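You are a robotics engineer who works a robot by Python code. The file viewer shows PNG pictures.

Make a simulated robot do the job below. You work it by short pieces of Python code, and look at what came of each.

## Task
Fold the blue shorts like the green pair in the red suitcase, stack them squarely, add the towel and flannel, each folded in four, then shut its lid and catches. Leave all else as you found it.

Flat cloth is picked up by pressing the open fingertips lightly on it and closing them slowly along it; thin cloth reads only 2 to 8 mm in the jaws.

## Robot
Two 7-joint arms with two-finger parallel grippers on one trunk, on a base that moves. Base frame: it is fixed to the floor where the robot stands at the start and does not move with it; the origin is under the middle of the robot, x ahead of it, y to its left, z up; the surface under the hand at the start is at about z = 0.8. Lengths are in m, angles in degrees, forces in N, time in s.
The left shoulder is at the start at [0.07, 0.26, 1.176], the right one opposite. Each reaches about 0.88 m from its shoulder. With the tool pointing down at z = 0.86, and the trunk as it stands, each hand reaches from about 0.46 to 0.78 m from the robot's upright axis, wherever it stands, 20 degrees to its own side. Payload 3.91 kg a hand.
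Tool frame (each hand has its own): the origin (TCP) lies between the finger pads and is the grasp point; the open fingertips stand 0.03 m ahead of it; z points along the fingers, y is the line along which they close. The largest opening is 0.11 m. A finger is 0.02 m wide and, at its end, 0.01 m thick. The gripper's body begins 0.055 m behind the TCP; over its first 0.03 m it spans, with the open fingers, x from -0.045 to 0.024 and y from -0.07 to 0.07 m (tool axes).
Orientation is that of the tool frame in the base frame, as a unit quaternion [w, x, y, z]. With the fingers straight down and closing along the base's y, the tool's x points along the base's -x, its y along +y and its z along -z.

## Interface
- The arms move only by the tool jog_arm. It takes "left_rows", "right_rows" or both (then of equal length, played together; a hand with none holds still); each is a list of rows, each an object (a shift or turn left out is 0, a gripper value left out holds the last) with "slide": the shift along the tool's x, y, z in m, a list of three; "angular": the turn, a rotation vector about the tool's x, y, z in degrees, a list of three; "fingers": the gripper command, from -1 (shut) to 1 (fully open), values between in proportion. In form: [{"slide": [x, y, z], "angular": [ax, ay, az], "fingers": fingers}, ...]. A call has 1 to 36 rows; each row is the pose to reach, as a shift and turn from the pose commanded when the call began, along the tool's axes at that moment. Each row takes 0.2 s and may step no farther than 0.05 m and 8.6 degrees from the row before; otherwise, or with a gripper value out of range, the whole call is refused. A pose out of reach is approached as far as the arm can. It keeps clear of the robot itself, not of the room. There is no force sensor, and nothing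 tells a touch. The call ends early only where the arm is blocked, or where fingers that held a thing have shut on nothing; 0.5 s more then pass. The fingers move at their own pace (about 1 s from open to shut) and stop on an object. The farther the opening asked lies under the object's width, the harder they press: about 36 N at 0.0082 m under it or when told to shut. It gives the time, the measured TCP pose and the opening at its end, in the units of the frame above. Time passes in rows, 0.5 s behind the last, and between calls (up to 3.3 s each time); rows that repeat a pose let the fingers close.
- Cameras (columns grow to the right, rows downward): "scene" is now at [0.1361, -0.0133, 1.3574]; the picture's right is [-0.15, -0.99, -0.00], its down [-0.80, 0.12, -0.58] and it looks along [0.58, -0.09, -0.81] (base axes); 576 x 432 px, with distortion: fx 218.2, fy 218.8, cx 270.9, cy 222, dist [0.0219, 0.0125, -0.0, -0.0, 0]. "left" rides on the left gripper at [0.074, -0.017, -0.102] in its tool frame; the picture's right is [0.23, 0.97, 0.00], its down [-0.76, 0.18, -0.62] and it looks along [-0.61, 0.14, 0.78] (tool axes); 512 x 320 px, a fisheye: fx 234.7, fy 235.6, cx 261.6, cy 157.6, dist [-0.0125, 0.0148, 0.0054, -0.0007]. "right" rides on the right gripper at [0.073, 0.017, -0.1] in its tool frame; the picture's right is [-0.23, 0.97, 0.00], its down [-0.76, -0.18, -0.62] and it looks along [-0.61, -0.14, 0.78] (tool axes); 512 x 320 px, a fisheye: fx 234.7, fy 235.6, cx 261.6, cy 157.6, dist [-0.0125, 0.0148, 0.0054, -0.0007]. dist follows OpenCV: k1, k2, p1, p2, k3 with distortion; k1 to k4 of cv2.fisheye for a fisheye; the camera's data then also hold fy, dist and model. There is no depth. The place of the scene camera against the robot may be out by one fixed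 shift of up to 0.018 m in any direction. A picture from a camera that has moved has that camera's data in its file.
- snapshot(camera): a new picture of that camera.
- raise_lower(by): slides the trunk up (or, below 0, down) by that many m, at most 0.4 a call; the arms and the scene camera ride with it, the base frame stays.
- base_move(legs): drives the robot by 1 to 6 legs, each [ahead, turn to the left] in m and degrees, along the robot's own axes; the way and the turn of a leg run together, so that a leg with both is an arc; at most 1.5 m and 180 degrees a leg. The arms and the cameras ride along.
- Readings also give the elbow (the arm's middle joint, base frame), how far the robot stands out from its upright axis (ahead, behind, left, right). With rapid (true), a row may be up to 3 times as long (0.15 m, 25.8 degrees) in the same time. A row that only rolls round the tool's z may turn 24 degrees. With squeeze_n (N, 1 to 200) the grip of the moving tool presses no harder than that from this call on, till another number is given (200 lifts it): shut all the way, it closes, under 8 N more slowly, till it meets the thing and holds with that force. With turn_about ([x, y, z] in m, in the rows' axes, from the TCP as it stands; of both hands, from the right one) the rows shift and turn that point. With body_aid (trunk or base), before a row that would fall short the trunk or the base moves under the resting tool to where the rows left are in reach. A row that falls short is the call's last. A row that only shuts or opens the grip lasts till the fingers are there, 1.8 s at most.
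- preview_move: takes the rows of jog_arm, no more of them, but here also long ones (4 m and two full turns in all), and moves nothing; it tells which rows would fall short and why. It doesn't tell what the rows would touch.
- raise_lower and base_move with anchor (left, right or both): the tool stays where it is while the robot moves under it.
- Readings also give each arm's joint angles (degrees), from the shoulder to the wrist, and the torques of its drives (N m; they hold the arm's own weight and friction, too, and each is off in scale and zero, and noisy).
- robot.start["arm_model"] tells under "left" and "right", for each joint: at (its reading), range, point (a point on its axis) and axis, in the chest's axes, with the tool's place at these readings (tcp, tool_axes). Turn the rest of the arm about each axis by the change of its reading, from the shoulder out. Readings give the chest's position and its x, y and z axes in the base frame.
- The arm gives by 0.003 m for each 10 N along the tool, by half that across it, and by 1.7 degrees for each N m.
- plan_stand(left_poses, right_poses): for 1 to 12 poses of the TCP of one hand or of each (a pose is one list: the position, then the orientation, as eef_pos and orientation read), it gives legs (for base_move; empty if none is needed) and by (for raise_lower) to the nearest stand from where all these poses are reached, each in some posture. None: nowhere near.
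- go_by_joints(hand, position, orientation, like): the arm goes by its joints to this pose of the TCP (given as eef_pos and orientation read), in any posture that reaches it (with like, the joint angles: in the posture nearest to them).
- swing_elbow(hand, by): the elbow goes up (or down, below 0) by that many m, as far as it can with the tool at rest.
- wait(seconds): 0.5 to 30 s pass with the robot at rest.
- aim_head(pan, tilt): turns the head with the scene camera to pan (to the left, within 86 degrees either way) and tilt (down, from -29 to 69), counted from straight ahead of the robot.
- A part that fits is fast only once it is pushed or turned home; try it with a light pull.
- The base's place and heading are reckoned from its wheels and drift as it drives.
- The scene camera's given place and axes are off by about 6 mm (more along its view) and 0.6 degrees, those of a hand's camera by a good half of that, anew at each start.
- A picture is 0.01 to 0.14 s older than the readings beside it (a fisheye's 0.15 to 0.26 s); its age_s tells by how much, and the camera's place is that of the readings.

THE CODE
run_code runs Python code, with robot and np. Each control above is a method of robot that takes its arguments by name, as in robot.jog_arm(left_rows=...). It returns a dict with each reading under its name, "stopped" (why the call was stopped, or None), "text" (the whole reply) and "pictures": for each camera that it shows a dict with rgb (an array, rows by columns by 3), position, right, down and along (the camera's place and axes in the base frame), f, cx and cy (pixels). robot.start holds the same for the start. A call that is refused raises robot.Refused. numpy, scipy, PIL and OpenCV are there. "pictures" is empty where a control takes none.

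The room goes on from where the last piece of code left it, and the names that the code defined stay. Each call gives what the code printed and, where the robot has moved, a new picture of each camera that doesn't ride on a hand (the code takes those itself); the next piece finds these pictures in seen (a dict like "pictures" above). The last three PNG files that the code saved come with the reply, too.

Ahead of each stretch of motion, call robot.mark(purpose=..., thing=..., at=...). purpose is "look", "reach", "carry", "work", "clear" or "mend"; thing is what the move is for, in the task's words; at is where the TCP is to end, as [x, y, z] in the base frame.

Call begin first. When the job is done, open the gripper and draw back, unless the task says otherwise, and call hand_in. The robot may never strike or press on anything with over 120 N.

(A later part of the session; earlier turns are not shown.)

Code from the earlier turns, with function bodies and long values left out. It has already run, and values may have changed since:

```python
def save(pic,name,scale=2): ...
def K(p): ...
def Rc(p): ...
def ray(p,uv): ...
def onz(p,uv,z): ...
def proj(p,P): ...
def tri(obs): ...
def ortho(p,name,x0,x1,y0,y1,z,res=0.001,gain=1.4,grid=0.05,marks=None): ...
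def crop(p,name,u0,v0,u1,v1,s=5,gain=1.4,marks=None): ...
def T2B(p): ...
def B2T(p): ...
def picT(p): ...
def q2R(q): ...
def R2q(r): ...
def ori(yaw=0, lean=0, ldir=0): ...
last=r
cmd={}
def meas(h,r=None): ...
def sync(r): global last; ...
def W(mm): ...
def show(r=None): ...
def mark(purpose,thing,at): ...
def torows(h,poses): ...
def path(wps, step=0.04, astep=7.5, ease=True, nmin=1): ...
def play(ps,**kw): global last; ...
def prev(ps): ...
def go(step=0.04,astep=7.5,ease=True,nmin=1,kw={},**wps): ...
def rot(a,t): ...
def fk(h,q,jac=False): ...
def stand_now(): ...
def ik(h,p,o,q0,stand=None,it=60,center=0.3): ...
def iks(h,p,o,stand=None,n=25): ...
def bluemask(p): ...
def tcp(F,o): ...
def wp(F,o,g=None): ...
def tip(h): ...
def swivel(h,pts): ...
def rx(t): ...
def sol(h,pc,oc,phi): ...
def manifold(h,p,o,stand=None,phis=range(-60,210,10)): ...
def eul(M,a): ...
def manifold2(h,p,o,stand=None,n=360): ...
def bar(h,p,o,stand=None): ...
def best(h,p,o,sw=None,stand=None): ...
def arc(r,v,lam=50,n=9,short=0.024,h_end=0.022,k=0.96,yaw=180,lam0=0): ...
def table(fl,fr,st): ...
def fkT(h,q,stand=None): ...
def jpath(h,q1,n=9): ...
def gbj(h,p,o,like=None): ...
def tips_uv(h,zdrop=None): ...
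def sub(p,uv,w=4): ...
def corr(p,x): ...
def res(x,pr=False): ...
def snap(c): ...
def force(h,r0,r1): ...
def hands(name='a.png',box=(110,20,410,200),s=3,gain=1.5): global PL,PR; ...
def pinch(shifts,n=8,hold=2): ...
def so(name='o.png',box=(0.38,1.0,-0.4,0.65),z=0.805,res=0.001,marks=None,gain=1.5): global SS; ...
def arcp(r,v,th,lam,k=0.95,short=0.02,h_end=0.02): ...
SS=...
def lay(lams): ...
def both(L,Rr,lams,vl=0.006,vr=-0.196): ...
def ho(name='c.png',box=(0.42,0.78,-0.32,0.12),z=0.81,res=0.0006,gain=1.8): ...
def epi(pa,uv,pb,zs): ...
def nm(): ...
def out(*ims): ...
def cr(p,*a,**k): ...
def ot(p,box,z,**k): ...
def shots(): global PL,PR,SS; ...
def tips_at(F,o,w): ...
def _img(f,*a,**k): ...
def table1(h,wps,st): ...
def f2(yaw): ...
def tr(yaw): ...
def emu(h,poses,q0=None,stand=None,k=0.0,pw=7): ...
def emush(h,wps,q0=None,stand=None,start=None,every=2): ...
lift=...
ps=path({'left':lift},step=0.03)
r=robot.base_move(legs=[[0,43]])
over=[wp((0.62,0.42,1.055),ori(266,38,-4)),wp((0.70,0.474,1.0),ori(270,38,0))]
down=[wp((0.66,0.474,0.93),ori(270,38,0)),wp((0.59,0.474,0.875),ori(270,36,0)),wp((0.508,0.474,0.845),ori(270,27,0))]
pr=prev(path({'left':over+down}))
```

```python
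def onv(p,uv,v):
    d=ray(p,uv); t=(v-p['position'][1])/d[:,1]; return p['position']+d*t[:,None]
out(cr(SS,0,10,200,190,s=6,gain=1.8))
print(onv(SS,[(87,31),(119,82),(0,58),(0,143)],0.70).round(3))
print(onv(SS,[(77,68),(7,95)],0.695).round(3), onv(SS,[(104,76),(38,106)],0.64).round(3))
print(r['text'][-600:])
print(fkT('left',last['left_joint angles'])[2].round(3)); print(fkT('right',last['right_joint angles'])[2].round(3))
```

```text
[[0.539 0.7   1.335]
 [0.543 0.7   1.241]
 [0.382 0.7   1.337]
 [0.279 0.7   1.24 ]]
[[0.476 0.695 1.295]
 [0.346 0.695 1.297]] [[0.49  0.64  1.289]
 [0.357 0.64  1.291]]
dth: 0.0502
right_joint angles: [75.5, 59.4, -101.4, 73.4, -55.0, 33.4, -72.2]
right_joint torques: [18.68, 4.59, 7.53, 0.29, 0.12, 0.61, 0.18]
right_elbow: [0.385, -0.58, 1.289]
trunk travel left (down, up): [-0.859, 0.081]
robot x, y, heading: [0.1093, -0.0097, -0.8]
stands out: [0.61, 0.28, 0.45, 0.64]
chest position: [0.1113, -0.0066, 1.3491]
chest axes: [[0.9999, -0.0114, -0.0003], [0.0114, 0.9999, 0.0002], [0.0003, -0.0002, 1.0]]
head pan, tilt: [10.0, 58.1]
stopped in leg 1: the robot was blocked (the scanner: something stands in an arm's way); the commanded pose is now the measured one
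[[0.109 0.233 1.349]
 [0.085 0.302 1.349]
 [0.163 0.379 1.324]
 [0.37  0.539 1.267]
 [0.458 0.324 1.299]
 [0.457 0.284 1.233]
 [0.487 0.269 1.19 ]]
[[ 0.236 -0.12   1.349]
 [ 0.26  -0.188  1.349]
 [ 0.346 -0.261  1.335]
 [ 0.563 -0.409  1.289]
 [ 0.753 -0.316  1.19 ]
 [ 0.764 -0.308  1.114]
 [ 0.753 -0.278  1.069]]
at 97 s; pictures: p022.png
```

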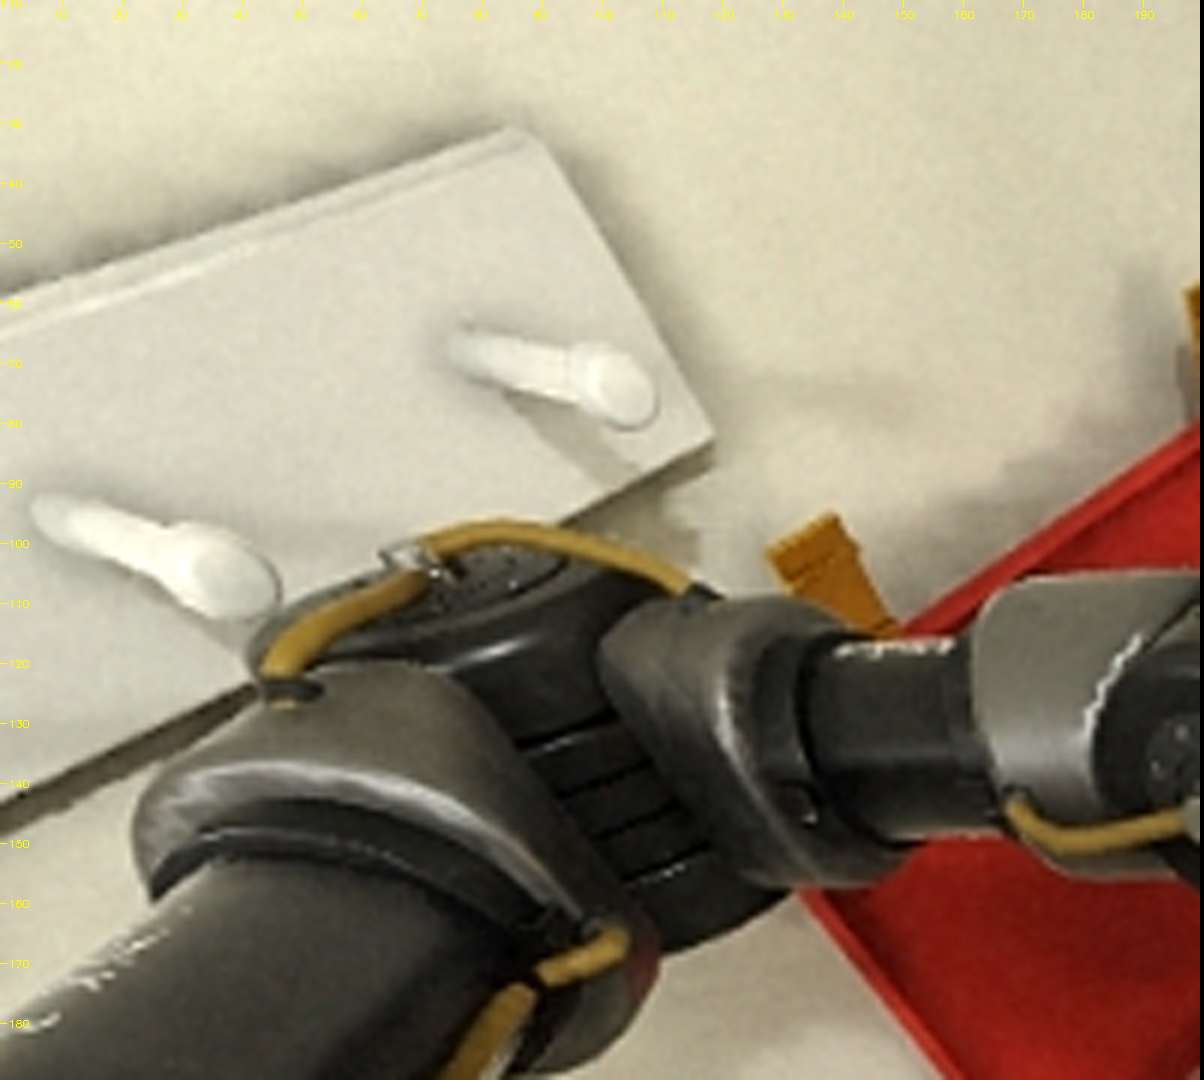

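```python
def elbs(h,w,st=None,sws=range(-20,170,20)):
    res=manifold2(h,w[0],w[1],st); s=''
    for a in sws:
        c=[x for x in res if abs(x[0]-a)<=6]
        if c:
            x=max(c,key=lambda x:x[1]); s+=' %d:(%.2f %.2f %.2f)m%d'%(a,*x[3],x[1])
    print(w[0].round(2),s)
print(swivel('left',fk('left',last['left_joint angles'])[2]))
for st in [None,(0.106,0.029,1.349,35),(0.106,0.029,1.42,19.7)]:
    print(st)
    for w in [cmd['left'],wp((0.68,0.25,1.05),ori(255,50,-15)),wp((0.70,0.40,1.04),ori(268,55,0)),wp((0.70,0.474,0.99),ori(270,50,0)),wp((0.66,0.474,0.93),ori(270,42,0)),wp((0.59,0.474,0.875),ori(270,36,0)),wp((0.508,0.474,0.845),ori(270,27,0))]: elbs('left',w,st)
```

```text
86.79600027112481
None
[0.56 0.23 1.08]  0:(0.25 0.23 1.01)m5 20:(0.26 0.30 1.01)m3 40:(0.29 0.38 1.04)m0 80:(0.36 0.53 1.23)m7 100:(0.37 0.54 1.31)m22 120:(0.38 0.53 1.37)m22 140:(0.40 0.47 1.48)m9
[0.66 0.26 1.07]  -20:(0.30 0.26 1.04)m5 0:(0.31 0.33 1.04)m6 20:(0.31 0.40 1.06)m11 40:(0.32 0.47 1.10)m19 60:(0.34 0.52 1.16)m29 80:(0.35 0.54 1.22)m38 100:(0.37 0.54 1.26)m37 120:(0.39 0.52 1.35)m32 140:(0.41 0.49 1.40)m16
[0.68 0.4  1.06]  -20:(0.28 0.30 1.02)m11 0:(0.26 0.39 1.03)m26 20:(0.26 0.46 1.05)m37 40:(0.26 0.52 1.10)m43 60:(0.27 0.55 1.13)m43 80:(0.28 0.59 1.20)m42 100:(0.31 0.60 1.27)m42 120:(0.34 0.58 1.35)m23 140:(0.37 0.54 1.40)m4
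[0.68 0.47 1.01]  -20:(0.28 0.36 1.03)m19 0:(0.26 0.43 1.04)m32 20:(0.25 0.49 1.06)m36 40:(0.24 0.54 1.11)m41 60:(0.25 0.59 1.16)m49 80:(0.27 0.60 1.21)m53 100:(0.29 0.61 1.26)m47 120:(0.32 0.60 1.32)m25 140:(0.36 0.57 1.37)m0
[0.64 0.47 0.95]  -20:(0.26 0.35 1.02)m19 0:(0.24 0.42 1.02)m31 20:(0.23 0.49 1.05)m32 40:(0.23 0.54 1.09)m36 60:(0.24 0.58 1.14)m43 80:(0.26 0.60 1.21)m53 100:(0.28 0.61 1.24)m50 120:(0.32 0.60 1.30)m21 140:(0.35 0.57 1.34)m2
[0.57 0.47 0.9 ]  -20:(0.21 0.35 0.99)m21 0:(0.20 0.38 1.00)m26 20:(0.18 0.48 1.03)m28 40:(0.18 0.53 1.06)m33 60:(0.19 0.59 1.12)m43 80:(0.22 0.61 1.18)m49 100:(0.25 0.62 1.22)m47 120:(0.29 0.61 1.27)m22 140:(0.34 0.58 1.32)m0
[0.49 0.47 0.87]  -20:(0.24 0.25 1.01)m5 0:(0.16 0.43 1.00)m3 20:(0.14 0.49 1.02)m11 40:(0.14 0.54 1.06)m20 60:(0.15 0.58 1.11)m29 80:(0.19 0.62 1.17)m42 100:(0.21 0.63 1.21)m42 120:(0.27 0.62 1.27)m19 140:(0.31 0.60 1.31)m0
(0.106, 0.029, 1.349, 35)
[0.56 0.23 1.08]  20:(0.24 0.28 1.05)m5 40:(0.26 0.31 1.06)m3 80:(0.30 0.51 1.24)m15 100:(0.31 0.52 1.30)m29 120:(0.32 0.51 1.36)m29 140:(0.32 0.49 1.42)m25 160:(0.34 0.43 1.48)m9
[0.66 0.26 1.07]  0:(0.26 0.29 1.06)m3 20:(0.26 0.36 1.08)m13 40:(0.27 0.42 1.11)m21 60:(0.29 0.47 1.16)m26 80:(0.30 0.49 1.22)m29 100:(0.31 0.50 1.25)m29 120:(0.33 0.49 1.33)m26 140:(0.34 0.47 1.38)m20 160:(0.36 0.42 1.43)m7
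[0.68 0.4  1.06]  0:(0.24 0.34 1.05)m11 20:(0.23 0.42 1.07)m22 40:(0.23 0.47 1.11)m30 60:(0.24 0.52 1.16)m36 80:(0.25 0.54 1.21)m38 100:(0.26 0.55 1.25)m38 120:(0.29 0.54 1.31)m35 140:(0.31 0.52 1.36)m17 160:(0.33 0.48 1.40)m0
[0.68 0.47 1.01]  -20:(0.27 0.33 1.07)m5 0:(0.25 0.39 1.07)m17 20:(0.24 0.45 1.09)m25 40:(0.23 0.49 1.12)m32 60:(0.24 0.53 1.16)m38 80:(0.25 0.55 1.21)m40 100:(0.26 0.55 1.24)m40 120:(0.27 0.55 1.29)m33 140:(0.30 0.53 1.34)m11
[0.64 0.47 0.95]  -20:(0.25 0.32 1.05)m6 0:(0.23 0.39 1.05)m18 20:(0.22 0.45 1.08)m27 40:(0.22 0.49 1.11)m34 60:(0.22 0.52 1.15)m39 80:(0.24 0.55 1.19)m41 100:(0.25 0.55 1.23)m40 120:(0.27 0.55 1.27)m29 140:(0.30 0.53 1.31)m10
[0.57 0.47 0.9 ]  -20:(0.20 0.31 1.02)m9 0:(0.18 0.39 1.02)m22 20:(0.17 0.45 1.05)m31 40:(0.17 0.50 1.08)m37 60:(0.18 0.54 1.12)m41 80:(0.20 0.56 1.17)m46 100:(0.21 0.57 1.20)m46 120:(0.24 0.57 1.25)m30 140:(0.28 0.55 1.29)m10
[0.49 0.47 0.87]  -20:(0.16 0.31 1.00)m12 0:(0.15 0.38 1.01)m23 20:(0.14 0.42 1.02)m19 40:(0.13 0.50 1.06)m22 60:(0.14 0.55 1.11)m30 80:(0.16 0.58 1.16)m38 100:(0.19 0.59 1.20)m45 120:(0.21 0.59 1.24)m29 140:(0.26 0.57 1.30)m5
(0.106, 0.029, 1.42, 19.7)
[0.56 0.23 1.08]  0:(0.22 0.24 1.07)m9 20:(0.23 0.27 1.07)m11 60:(0.31 0.50 1.19)m6 80:(0.33 0.54 1.27)m23 100:(0.35 0.54 1.32)m28 120:(0.38 0.53 1.38)m27 140:(0.41 0.49 1.46)m12
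[0.66 0.26 1.07]  -20:(0.24 0.22 1.08)m3 0:(0.24 0.31 1.08)m18 20:(0.26 0.39 1.09)m29 40:(0.27 0.45 1.13)m37 60:(0.30 0.50 1.18)m44 80:(0.32 0.52 1.23)m44 100:(0.35 0.53 1.29)m43 120:(0.39 0.52 1.36)m28 140:(0.41 0.48 1.41)m12
[0.68 0.4  1.06]  -20:(0.25 0.29 1.08)m11 0:(0.23 0.36 1.08)m24 20:(0.22 0.43 1.10)m37 40:(0.23 0.50 1.13)m47 60:(0.24 0.53 1.16)m49 80:(0.26 0.56 1.22)m49 100:(0.30 0.58 1.29)m48 120:(0.34 0.57 1.35)m25 140:(0.38 0.54 1.40)m5
[0.68 0.47 1.01]  -20:(0.26 0.34 1.09)m18 0:(0.24 0.41 1.09)m30 20:(0.23 0.47 1.11)m41 40:(0.23 0.52 1.15)m50 60:(0.24 0.56 1.20)m57 80:(0.27 0.58 1.25)m60 100:(0.28 0.59 1.28)m50 120:(0.32 0.58 1.33)m25 140:(0.36 0.56 1.38)m4
[0.64 0.47 0.95]  -20:(0.24 0.34 1.08)m18 0:(0.22 0.40 1.08)m31 20:(0.21 0.46 1.10)m41 40:(0.22 0.51 1.13)m49 60:(0.23 0.55 1.18)m55 80:(0.26 0.58 1.23)m60 100:(0.28 0.58 1.26)m51 120:(0.31 0.58 1.31)m27 140:(0.35 0.56 1.35)m5
[0.57 0.47 0.9 ]  -20:(0.20 0.33 1.06)m19 0:(0.17 0.39 1.06)m31 20:(0.16 0.45 1.08)m42 40:(0.17 0.51 1.12)m49 60:(0.19 0.56 1.16)m55 80:(0.22 0.58 1.20)m60 100:(0.24 0.59 1.23)m53 120:(0.28 0.59 1.28)m28 140:(0.33 0.57 1.32)m5
[0.49 0.47 0.87]  -20:(0.15 0.32 1.05)m21 0:(0.13 0.39 1.05)m32 20:(0.12 0.45 1.07)m35 40:(0.12 0.51 1.11)m39 60:(0.15 0.56 1.16)m46 80:(0.18 0.59 1.20)m52 100:(0.20 0.60 1.23)m53 120:(0.26 0.60 1.28)m25 140:(0.31 0.58 1.31)m4
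at 97 s; pictures: none, as the robot has not moved
```

```python
s1=[wp((0.68,0.235,1.055),ori(255,50,-15))]
q=emush('left',s1,every=1)
mark('carry','blue shorts',(0.5,0.474,0.87))
r=go(left=s1); show()
r=robot.swing_elbow(hand='left',by=-0.19); g=dict(cmd); sync(r); show()
over=[wp((0.70,0.40,1.045),ori(268,52,0)),wp((0.705,0.474,1.0),ori(270,48,0))]
down=[wp((0.66,0.474,0.93),ori(270,42,0)),wp((0.59,0.474,0.875),ori(270,36,0)),wp((0.508,0.474,0.845),ori(270,27,0))]
pr=prev(path({'left':over+down})); q=emush('left',over+down,every=2)
shots(); out(ot(SS,(0.40,0.92,0.05,0.65),0.81,res=0.0007,gain=2),cr(PR,0,0,260,220,s=3,gain=2))
```

```text
[0.58 0.23 1.08] [ 75.  24. -81. 118. -66. -39.  35.] elb [0.37 0.54 1.26] w5 [0.47 0.33 1.29] err 0.000
[0.61 0.24 1.08] [ 72.  24. -80. 113. -60. -43.  29.] elb [0.37 0.53 1.25] w5 [0.48 0.33 1.27] err 0.000
[0.64 0.24 1.08] [ 70.  23. -79. 108. -52. -46.  22.] elb [0.36 0.53 1.23] w5 [0.5  0.34 1.25] err 0.000
[0.66 0.24 1.07] [ 69.  22. -79. 106. -48. -48.  19.] elb [0.36 0.53 1.22] w5 [0.5  0.34 1.24] err 0.000
left p [0.6577 0.241  1.0741] err [-0.1  0.  -0.2] z [ 0.74 -0.19 -0.64] y [ 0.62 -0.16  0.77] w 0.008 q [68.3, 22.1, -78.4, 105.6, -48.6, -48.3, 18.5] elb [0.36 0.52 1.22]
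right p [ 0.7284 -0.2031  0.9586] err [0.  0.  0.1] z [-0.19  0.54 -0.82] y [ 0.27 -0.77 -0.58] w 0.0502 q [75.5, 59.4, -101.4, 73.4, -55.0, 33.4, -72.2] elb [ 0.56 -0.41  1.29]
base [0.106 0.029] 19.8 chest z 1.3491 t 98.3 stopped None
left p [0.6576 0.2413 1.0739] err [0. 0. 0.] z [ 0.74 -0.19 -0.64] y [ 0.62 -0.17  0.77] w 0.008 q [31.8, -6.0, -12.0, 102.2, -77.5, -72.6, -26.1] elb [0.31 0.33 1.05]
right p [ 0.7284 -0.2027  0.9584] err [0. 0. 0.] z [-0.19  0.54 -0.82] y [ 0.27 -0.77 -0.58] w 0.0502 q [75.5, 59.4, -101.4, 73.4, -54.9, 33.4, -72.2] elb [ 0.56 -0.41  1.29]
base [0.106 0.029] 19.8 chest z 1.3491 t 100.6 stopped None
14 rows: every row is in reach
[0.66 0.26 1.07] [ 32.  -4. -11. 102. -76. -72. -27.] elb [0.31 0.35 1.05] w5 [0.49 0.37 1.19] err 0.000
[0.67 0.34 1.07] [ 32.   3.  -9. 101. -67. -68. -32.] elb [0.29 0.39 1.05] w5 [0.48 0.42 1.18] err 0.000
[0.68 0.41 1.06] [ 33.  10.  -8.  97. -58. -64. -38.] elb [0.28 0.43 1.05] w5 [0.48 0.47 1.17] err 0.000
[0.68 0.47 1.02] [ 33.  14.  -7.  86. -54. -57. -44.] elb [0.27 0.46 1.06] w5 [0.48 0.52 1.14] err 0.000
[0.64 0.47 0.95] [ 27.  16.  -8.  87. -53. -56. -45.] elb [0.23 0.46 1.04] w5 [0.45 0.52 1.1 ] err 0.000
[0.58 0.47 0.9 ] [ 20.  18.  -6.  91. -56. -57. -42.] elb [0.19 0.46 1.02] w5 [0.41 0.52 1.06] err 0.000
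[0.51 0.47 0.88] [ 14.  19.  -2.  96. -71. -61. -31.] elb [0.15 0.46 1.01] w5 [0.37 0.53 1.06] err 0.000
[0.49 0.47 0.87] [ 13.  20.  -2.  97. -76. -61. -27.] elb [0.15 0.46 1.01] w5 [0.36 0.53 1.06] err 0.000
at 101 s; pictures: scene, p023.png
```

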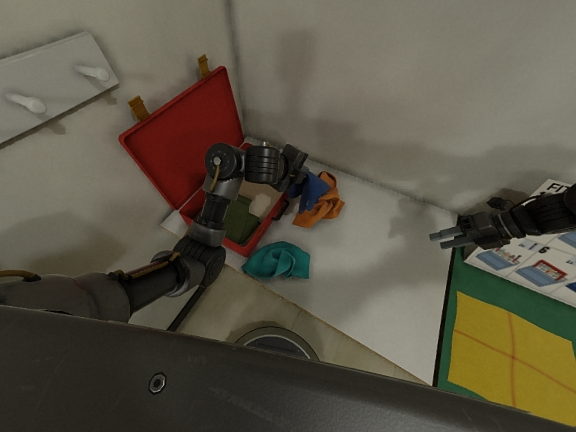

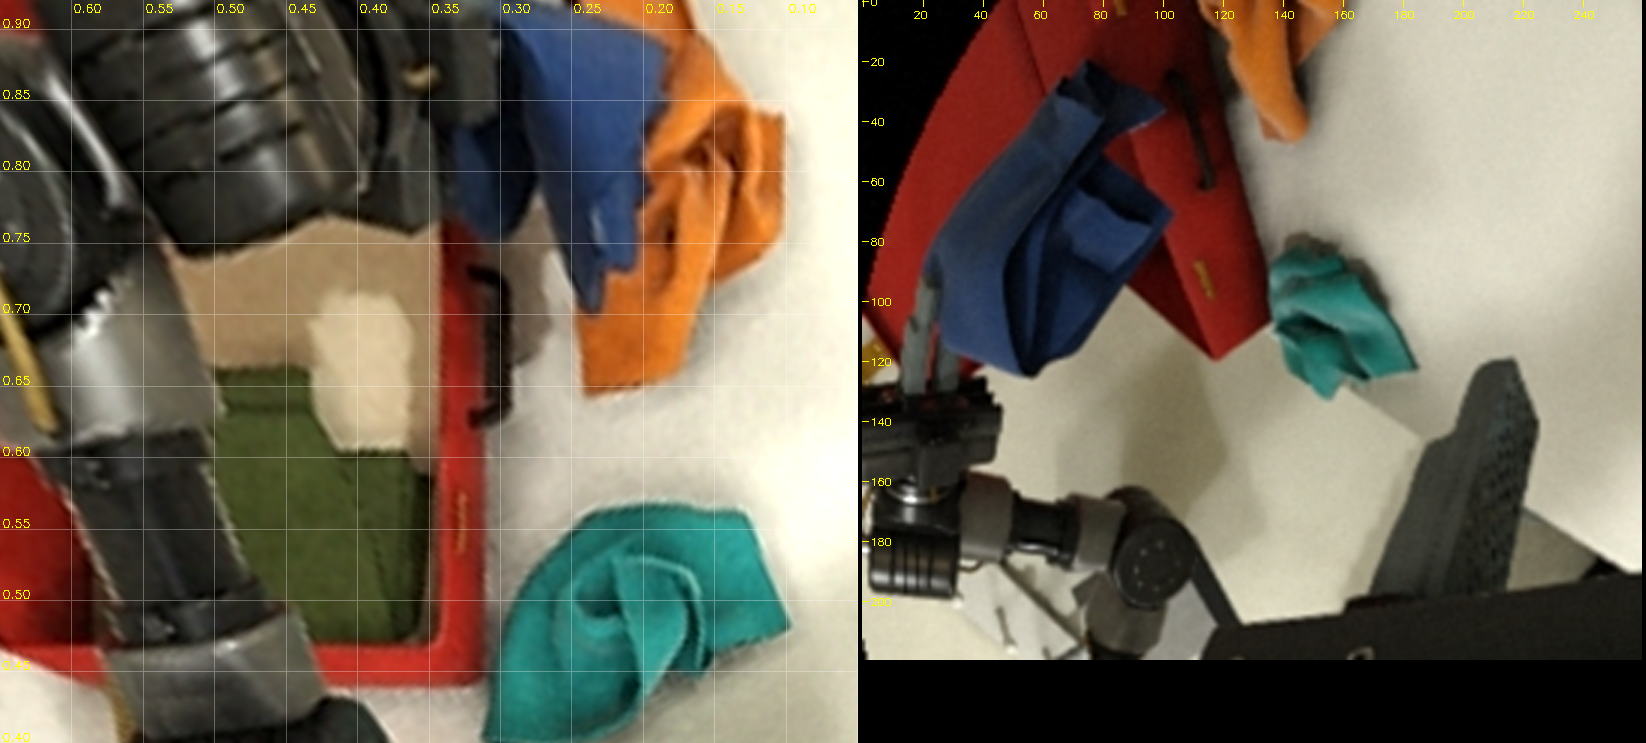

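```python
over=[wp((0.70,0.40,1.05),ori(268,52,0)),wp((0.705,0.479,1.015),ori(270,48,0)),wp((0.68,0.479,0.96),ori(270,45,0))]
r=go(left=over,step=0.03); show(); shots()
out(cr(PL,60,0,460,220,s=3,gain=2),cr(SS,170,130,320,280,s=4,gain=2))
```

```text
left p [0.6594 0.4787 0.9809] err [ 0.6 -0.3 -0.3] z [ 0.71 -0.   -0.71] y [ 0.71 -0.    0.71] w 0.008 q [29.7, 15.3, -7.0, 86.3, -53.2, -55.5, -45.0] elb [0.25 0.46 1.05]
right p [ 0.7284 -0.2031  0.9585] err [ 0.  -0.3  0.1] z [-0.19  0.54 -0.82] y [ 0.27 -0.77 -0.58] w 0.0502 q [75.6, 59.4, -101.4, 73.4, -55.0, 33.4, -72.2] elb [ 0.56 -0.41  1.29]
base [0.106 0.029] 19.8 chest z 1.3488 t 104.2 stopped None
at 105 s; pictures: scene, p024.png
```

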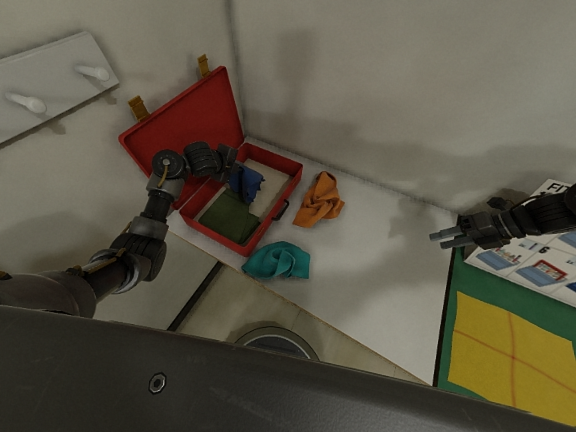

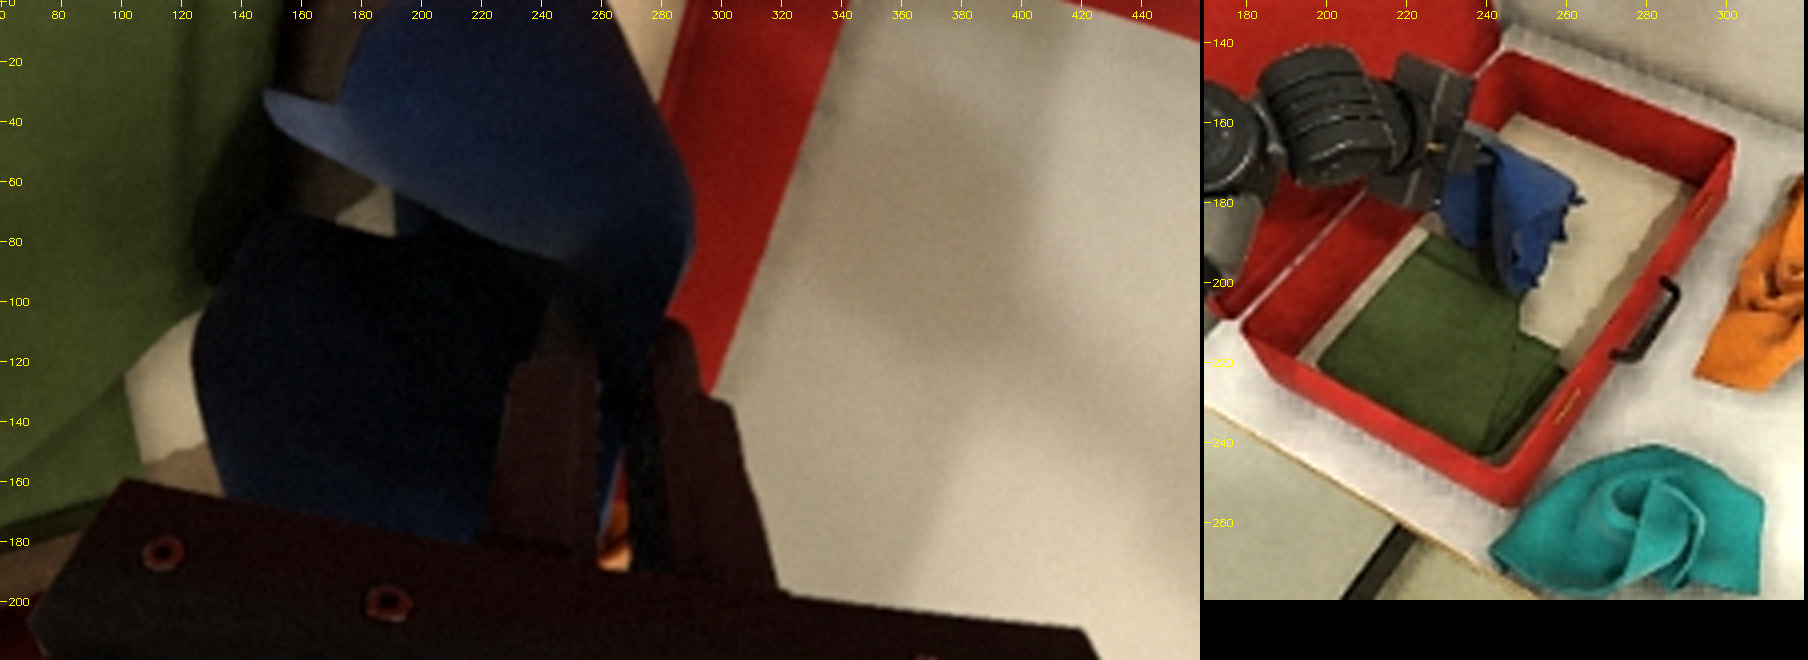

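```python
r=go(left=[wp((0.65,0.479,0.93),ori(270,42,0)),wp((0.605,0.479,0.895),ori(270,38,0))],step=0.02); show(); shots()
out(cr(PL,60,0,460,220,s=3,gain=2),cr(SS,170,130,320,280,s=4,gain=2))
```

```text
left p [0.5867 0.4788 0.9186] err [ 0.2 -0.2 -0. ] z [ 0.61 -0.   -0.79] y [ 0.79 -0.    0.61] w 0.008 q [20.6, 17.7, -4.6, 91.3, -58.7, -57.0, -41.6] elb [0.19 0.46 1.02]
right p [ 0.7283 -0.2029  0.9586] err [-0.2 -0.2  0.2] z [-0.19  0.54 -0.82] y [ 0.27 -0.77 -0.58] w 0.0502 q [75.5, 59.4, -101.4, 73.4, -55.0, 33.4, -72.2] elb [ 0.56 -0.41  1.29]
base [0.106 0.029] 19.8 chest z 1.349 t 106.7 stopped None
at 107 s; pictures: scene, p025.png
```

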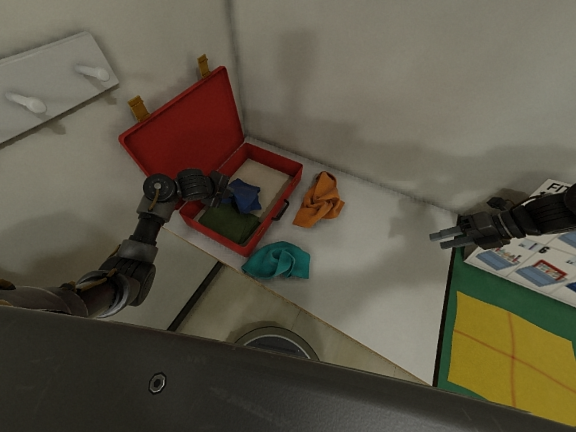

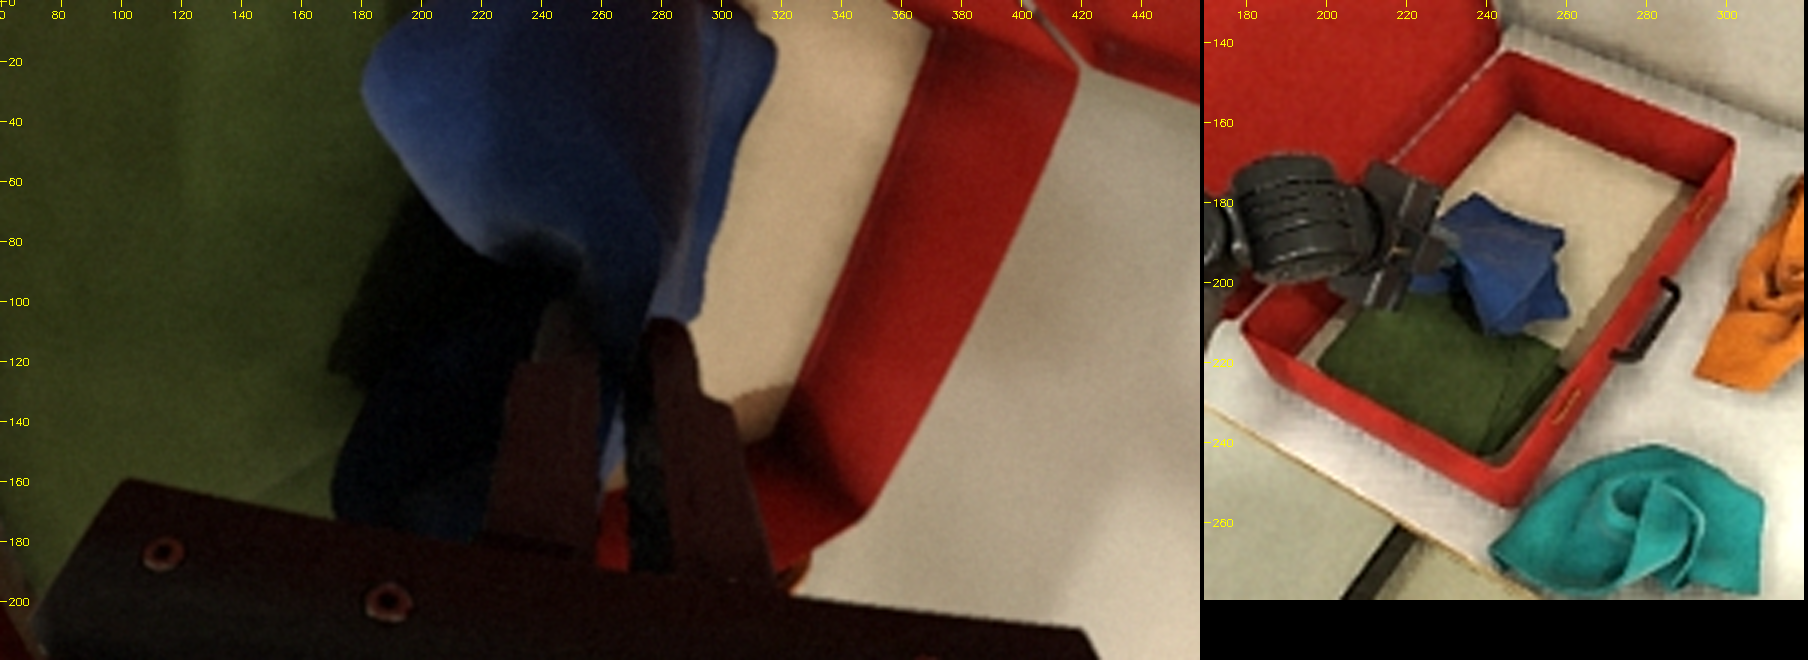

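```python
w=[wp((0.56,0.479,0.862),ori(270,35,0)),wp((0.512,0.479,0.842),ori(270,29,0))]
pr=prev(path({'left':w},step=0.02))
r=go(left=w,step=0.02); show(); shots()
out(cr(PL,60,0,460,220,s=3,gain=2),cr(SS,170,130,320,280,s=4,gain=2))
G=[(0.662,0.566),(0.66,0.434),(0.605,0.366),(0.59,0.35),(0.468,0.566),(0.468,0.365)]
out(ot(SS,(0.42,0.78,0.3,0.62),0.825,res=0.0005,gain=2,marks=G),ot(PL,(0.42,0.78,0.3,0.62),0.825,res=0.0005,gain=2,marks=G))
```

```text
7 rows: every row is in reach
left p [0.498  0.4785 0.8691] err [ 0.5 -0.5  0.9] z [ 0.49 -0.   -0.87] y [ 0.87 -0.01  0.49] w 0.008 q [12.1, 20.7, -1.6, 96.8, -69.9, -59.0, -33.0] elb [0.14 0.46 1.01]
right p [ 0.7282 -0.2029  0.9586] err [-0.2 -0.2  0.2] z [-0.19  0.54 -0.82] y [ 0.27 -0.77 -0.58] w 0.0502 q [75.5, 59.4, -101.4, 73.4, -55.0, 33.4, -72.2] elb [ 0.56 -0.41  1.29]
base [0.106 0.029] 19.7 chest z 1.349 t 108.5 stopped None
at 109 s; pictures: scene, p026.png, p027.png
```

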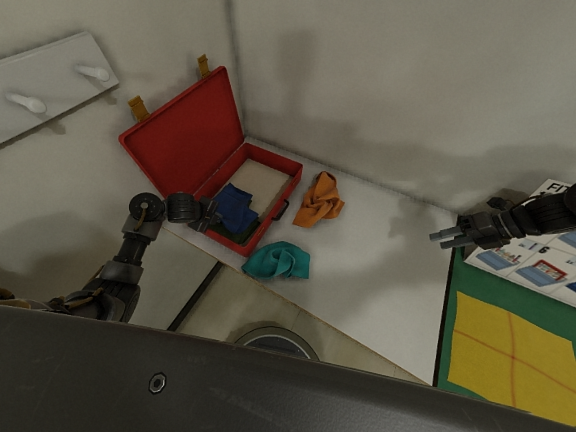

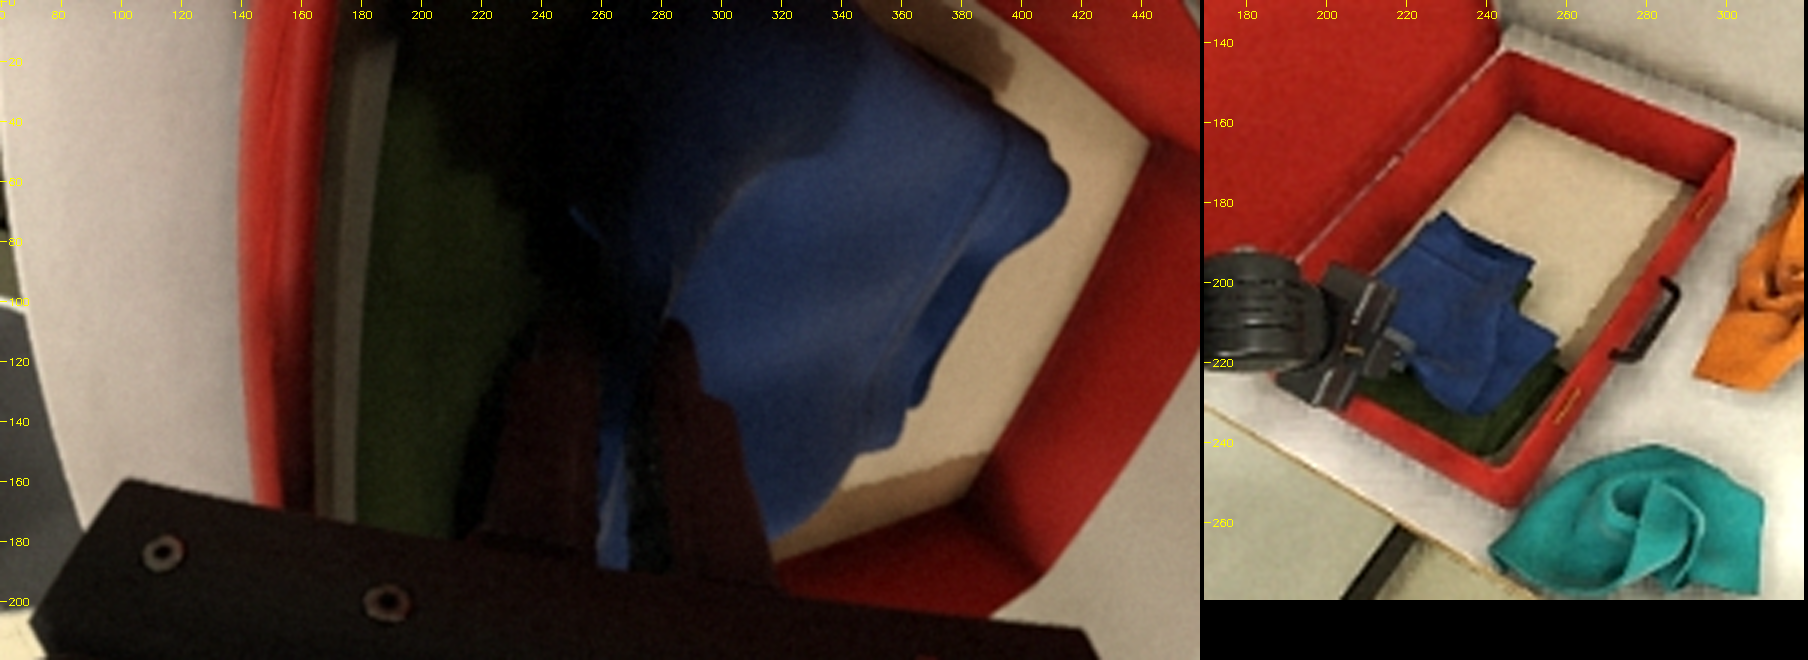

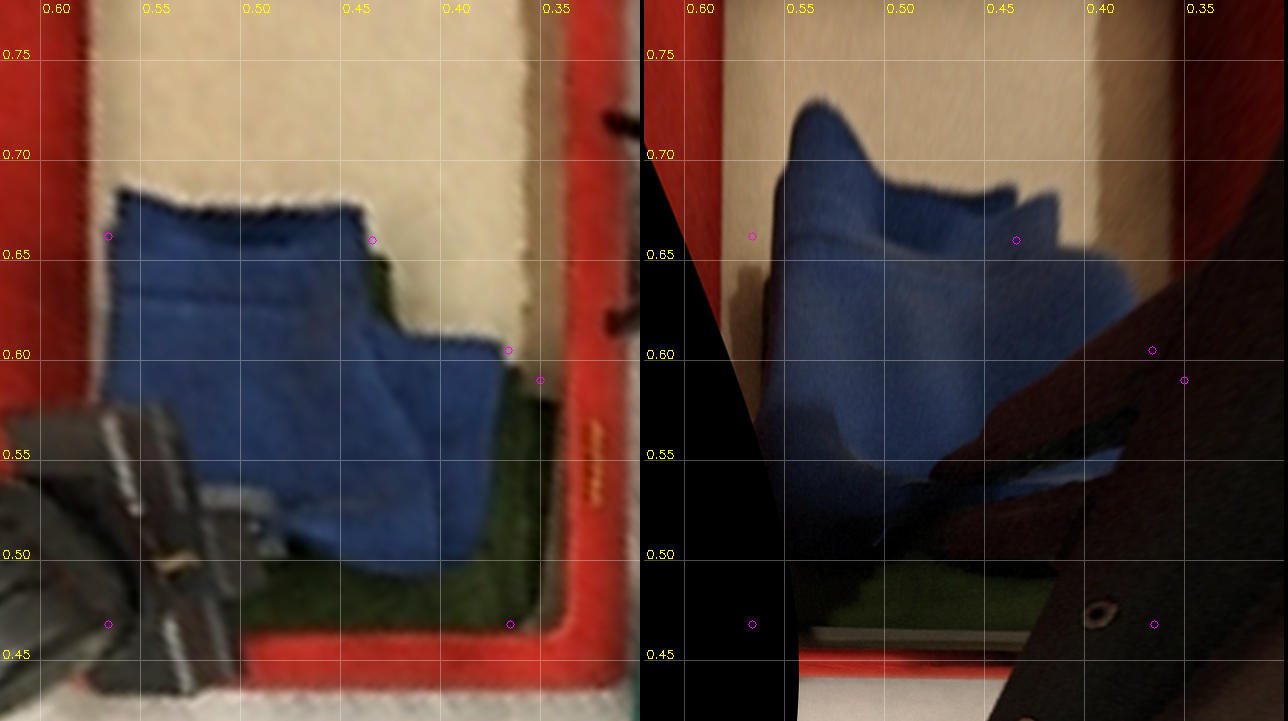

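```python
w=[wp((0.493,0.471,0.838),ori(270,19,0))]
w2=[wp((0.497,0.471,0.842),ori(270,19,0),W(26)),wp((0.49,0.471,0.89),ori(270,22,0),W(26)),wp((0.50,0.47,0.94),ori(270,32,0),W(40))]
pr=prev(path({'left':w+w2},step=0.02)); q=emush('left',w+w2)
if 'every row' in pr['text']:
    ps=path({'left':w},step=0.012,astep=4); ps['left']+=[ps['left'][-1][:2]+(W(20),),w2[0],w2[0]]
    r=play(ps)
    mark('clear','blue shorts',w2[-1][0]); r=go(left=w2[1:],step=0.03); show(); shots()
    out(cr(PL,60,0,460,220,s=3,gain=2),cr(SS,170,130,320,280,s=4,gain=2))
    out(ot(SS,(0.42,0.78,0.3,0.62),0.825,res=0.0005,gain=2,marks=G),ot(PL,(0.42,0.78,0.3,0.62),0.825,res=0.0005,gain=2,marks=G))
```

```text
8 rows: every row is in reach
[0.49 0.47 0.87] [ 13.  21.  -2.  97. -78. -61. -25.] elb [0.15 0.46 1.01] w5 [0.36 0.54 1.06] err 0.000
[0.48 0.47 0.89] [ 25.  32. -23.  99. -84. -52.   3.] elb [0.18 0.54 1.06] w5 [0.4  0.53 1.12] err 0.011
[0.48 0.47 0.95] [ 28.  41. -30. 113. -82. -47.  13.] elb [0.16 0.58 1.1 ] w5 [0.37 0.53 1.17] err 0.000
[0.48 0.47 0.97] [ 28.  43. -29. 115. -79. -47.  13.] elb [0.15 0.59 1.11] w5 [0.37 0.53 1.18] err 0.000
left p [0.4851 0.47   0.9663] err [ 1.  -0.   0.9] z [ 0.53 -0.   -0.85] y [ 0.85 -0.    0.53] w 0.0399 q [32.2, 46.1, -37.9, 115.5, -73.5, -44.9, 14.1] elb [0.15 0.6  1.13]
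right p [ 0.7285 -0.2028  0.9583] err [ 0.  -0.1 -0.1] z [-0.19  0.54 -0.82] y [ 0.27 -0.77 -0.58] w 0.0502 q [75.4, 59.3, -101.4, 73.3, -54.9, 33.4, -72.2] elb [ 0.56 -0.41  1.29]
base [0.106 0.029] 19.8 chest z 1.3497 t 112.0 stopped None
at 112 s; pictures: scene, p028.png, p029.png
```

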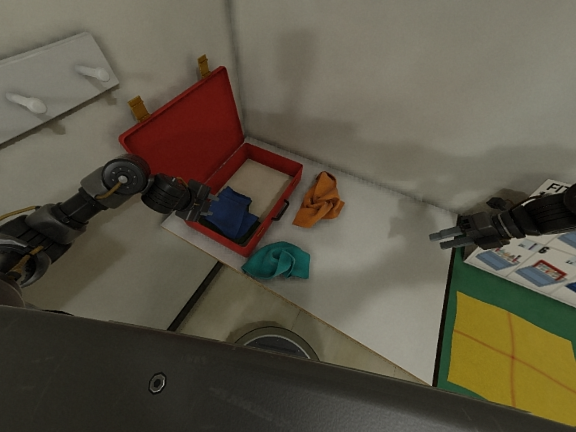

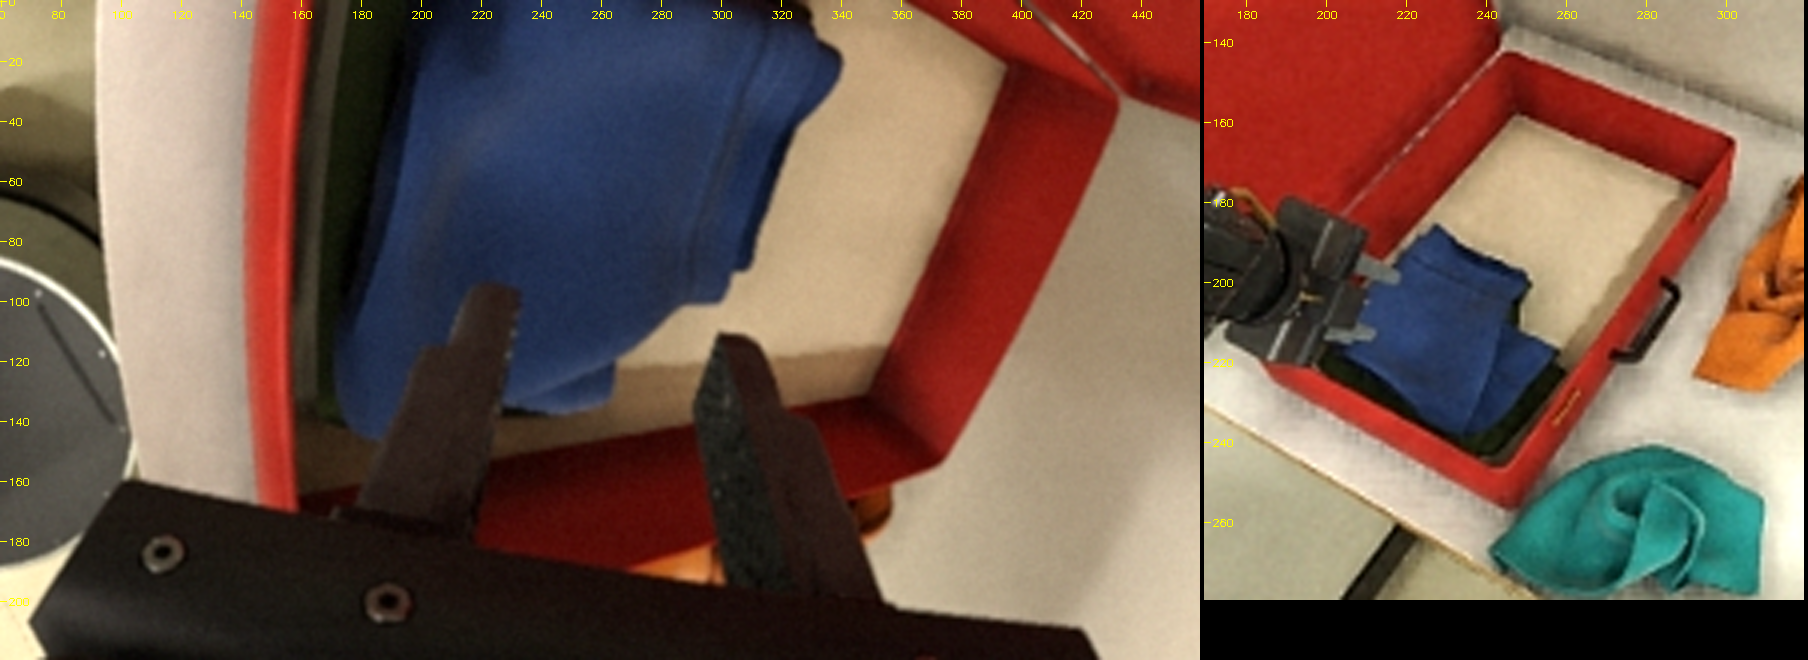

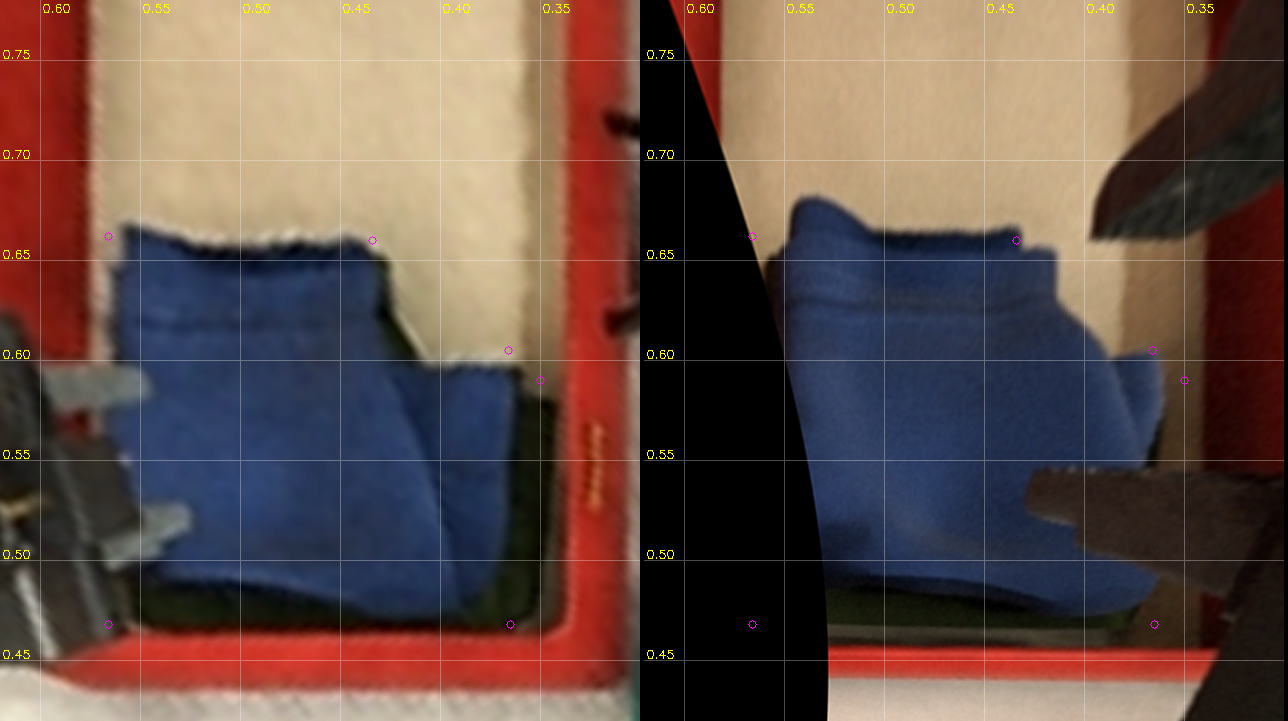

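```python
show()
out(ot(SS,(0.36,1.0,-0.32,0.35),0.803,res=0.0008,gain=1.7))
OL=ori(270,3,0); ORr=ori(180,8,0)
st=(0.172,0.053,1.31,19.8)
elbs('left',wp((0.665,0.232,0.803),OL),st); elbs('right',wp((0.828,0.118,0.803),ORr),st)
a={'left':[wp((0.54,0.38,0.95),ori(270,28,0)),wp((0.585,0.21,0.93),ori(270,12,0),W(46))],'right':[wp((0.73,-0.08,0.94),ori(190,22,70)),wp((0.745,0.06,0.93),ori(180,12,10),W(44))]}
pr=prev(path(a)); ql=emush('left',a['left']); qr=emush('right',a['right'],every=3)
```

```text
left p [0.4851 0.47   0.9663] err [ 1.  -0.   0.9] z [ 0.53 -0.   -0.85] y [ 0.85 -0.    0.53] w 0.0399 q [32.2, 46.1, -37.9, 115.5, -73.5, -44.9, 14.1] elb [0.15 0.6  1.13]
right p [ 0.7285 -0.2028  0.9583] err [ 0.  -0.1 -0.1] z [-0.19  0.54 -0.82] y [ 0.27 -0.77 -0.58] w 0.0502 q [75.4, 59.3, -101.4, 73.3, -54.9, 33.4, -72.2] elb [ 0.56 -0.41  1.29]
base [0.106 0.029] 19.8 chest z 1.3497 t 112.0 stopped None
[0.66 0.23 0.83]  0:(0.36 0.29 1.00)m8 20:(0.35 0.29 0.99)m10 60:(0.47 0.38 1.11)m0 80:(0.48 0.39 1.14)m6 100:(0.50 0.39 1.18)m14 120:(0.51 0.39 1.20)m18 140:(0.52 0.37 1.24)m14 160:(0.53 0.34 1.27)m1
[0.82 0.12 0.83]  -20:(0.54 0.04 1.08)m2 0:(0.54 0.00 1.05)m10 20:(0.59 -0.07 1.06)m24 40:(0.63 -0.08 1.10)m14 60:(0.65 -0.08 1.14)m12 80:(0.66 -0.07 1.16)m14 100:(0.67 -0.06 1.19)m20 120:(0.67 -0.05 1.21)m27 140:(0.67 -0.04 1.24)m11
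9 rows: every row is in reach
[0.49 0.45 0.97] [ 36.  43. -41. 116. -78. -47.  20.] elb [0.18 0.6  1.13] w5 [0.39 0.5  1.19] err 0.000
[0.53 0.38 0.98] [ 52.  34. -61. 113. -84. -47.  41.] elb [0.27 0.57 1.16] w5 [0.45 0.42 1.21] err 0.004
[0.55 0.3  0.97] [ 66.  21. -80. 105. -84. -39.  56.] elb [0.36 0.52 1.21] w5 [0.5  0.33 1.22] err 0.002
[0.57 0.23 0.96] [ 71.   7. -87.  91. -84. -31.  60.] elb [0.42 0.44 1.23] w5 [0.55 0.25 1.22] err 0.000
[0.58 0.21 0.96] [ 71.   4. -88.  87. -83. -29.  60.] elb [0.42 0.42 1.23] w5 [0.56 0.23 1.22] err 0.000
[ 0.73 -0.18  0.96] [ 75.  60. -99.  80. -53.  26. -66.] elb [ 0.56 -0.41  1.29] w5 [ 0.74 -0.3   1.2 ] err 0.000
[ 0.73 -0.08  0.97] [ 76.  51. -96.  98. -54. -10. -37.] elb [ 0.59 -0.36  1.28] w5 [ 0.7  -0.17  1.22] err 0.000
[0.74 0.04 0.96] [ 80.  26. -99.  84. -69. -18. -15.] elb [ 0.63 -0.2   1.28] w5 [0.71 0.01 1.22] err 0.000
[0.74 0.06 0.96] [  80.   21. -100.   79.  -71.  -17.  -14.] elb [ 0.63 -0.17  1.28] w5 [0.71 0.04 1.22] err 0.000
at 112 s; pictures: scene, p030.png
```

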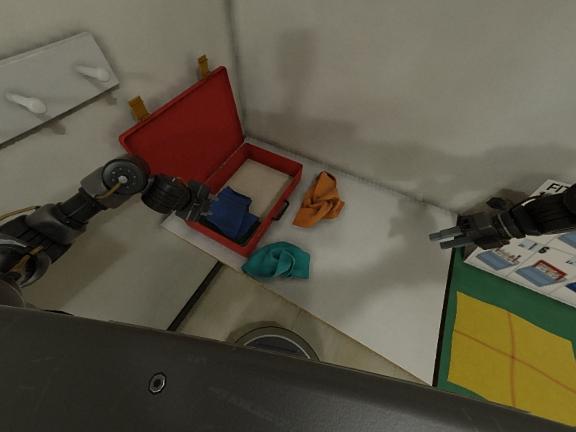

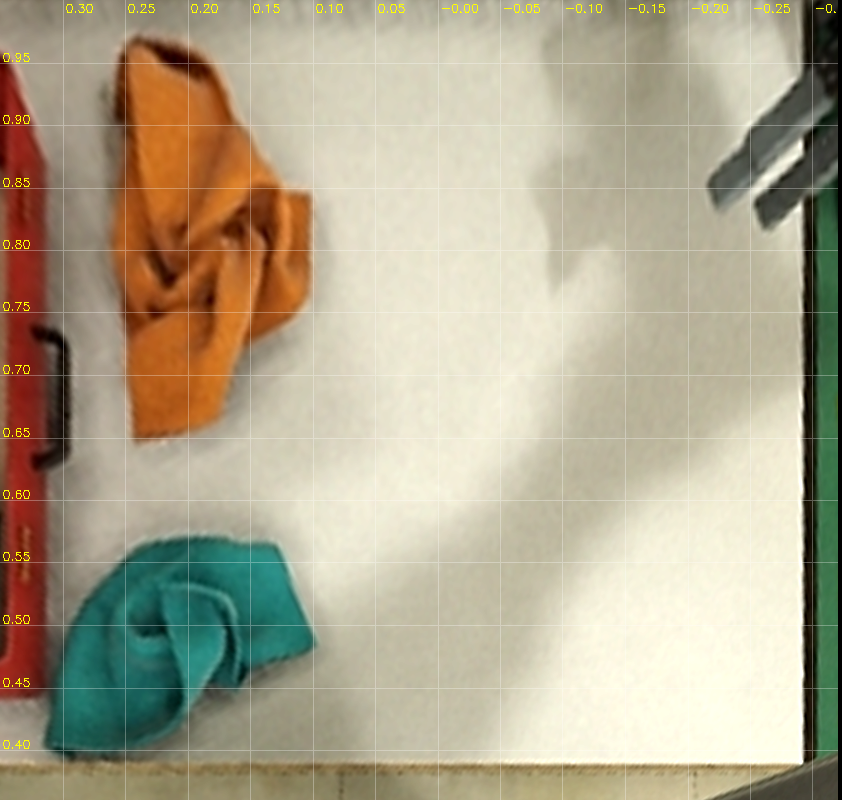

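```python
mark('reach','towel',(0.665,0.232,0.835))
r=play(path(a)); show()
r=robot.base_move(legs=[[0.07,0]]); sync(r)
r=robot.raise_lower(by=-0.04); sync(r); show(); shots()
out(cr(PL,100,0,440,220,s=3,gain=1.6),cr(PR,80,0,380,220,s=3,gain=1.6))
out(ot(PL,(0.6,0.95,0.05,0.32),0.803,res=0.0005,gain=1.6),ot(PR,(0.6,0.95,0.05,0.32),0.803,res=0.0005,gain=1.6))
```

```text
left p [0.5783 0.2097 0.9602] err [-0.5 -0.3  0.9] z [ 0.21 -0.   -0.98] y [ 0.98 -0.    0.21] w 0.0467 q [81.3, 3.1, -103.7, 90.1, -70.8, -19.9, 65.7] elb [0.44 0.42 1.28]
right p [0.7387 0.0574 0.9595] err [-0.2 -1.5  0.2] z [ 0.2   0.04 -0.98] y [ 0.01 -1.   -0.03] w 0.0441 q [80.4, 21.7, -99.4, 79.3, -70.9, -17.4, -13.8] elb [ 0.63 -0.17  1.28]
base [0.106 0.029] 19.8 chest z 1.3481 t 114.9 stopped None
left p [0.6445 0.2342 0.9193] err [0. 0. 0.] z [ 0.21 -0.   -0.98] y [0.98 0.   0.21] w 0.0467 q [81.0, 3.1, -103.8, 89.9, -70.6, -20.0, 65.4] elb [0.5  0.44 1.24]
right p [0.8054 0.0816 0.9188] err [0. 0. 0.] z [ 0.2   0.04 -0.98] y [ 0.01 -1.   -0.03] w 0.0441 q [80.1, 21.7, -99.1, 79.0, -70.9, -17.6, -14.3] elb [ 0.7  -0.15  1.24]
base [0.172 0.056] 20.0 chest z 1.3094 t 117.8 stopped None
at 118 s; pictures: scene, p031.png, p032.png
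```

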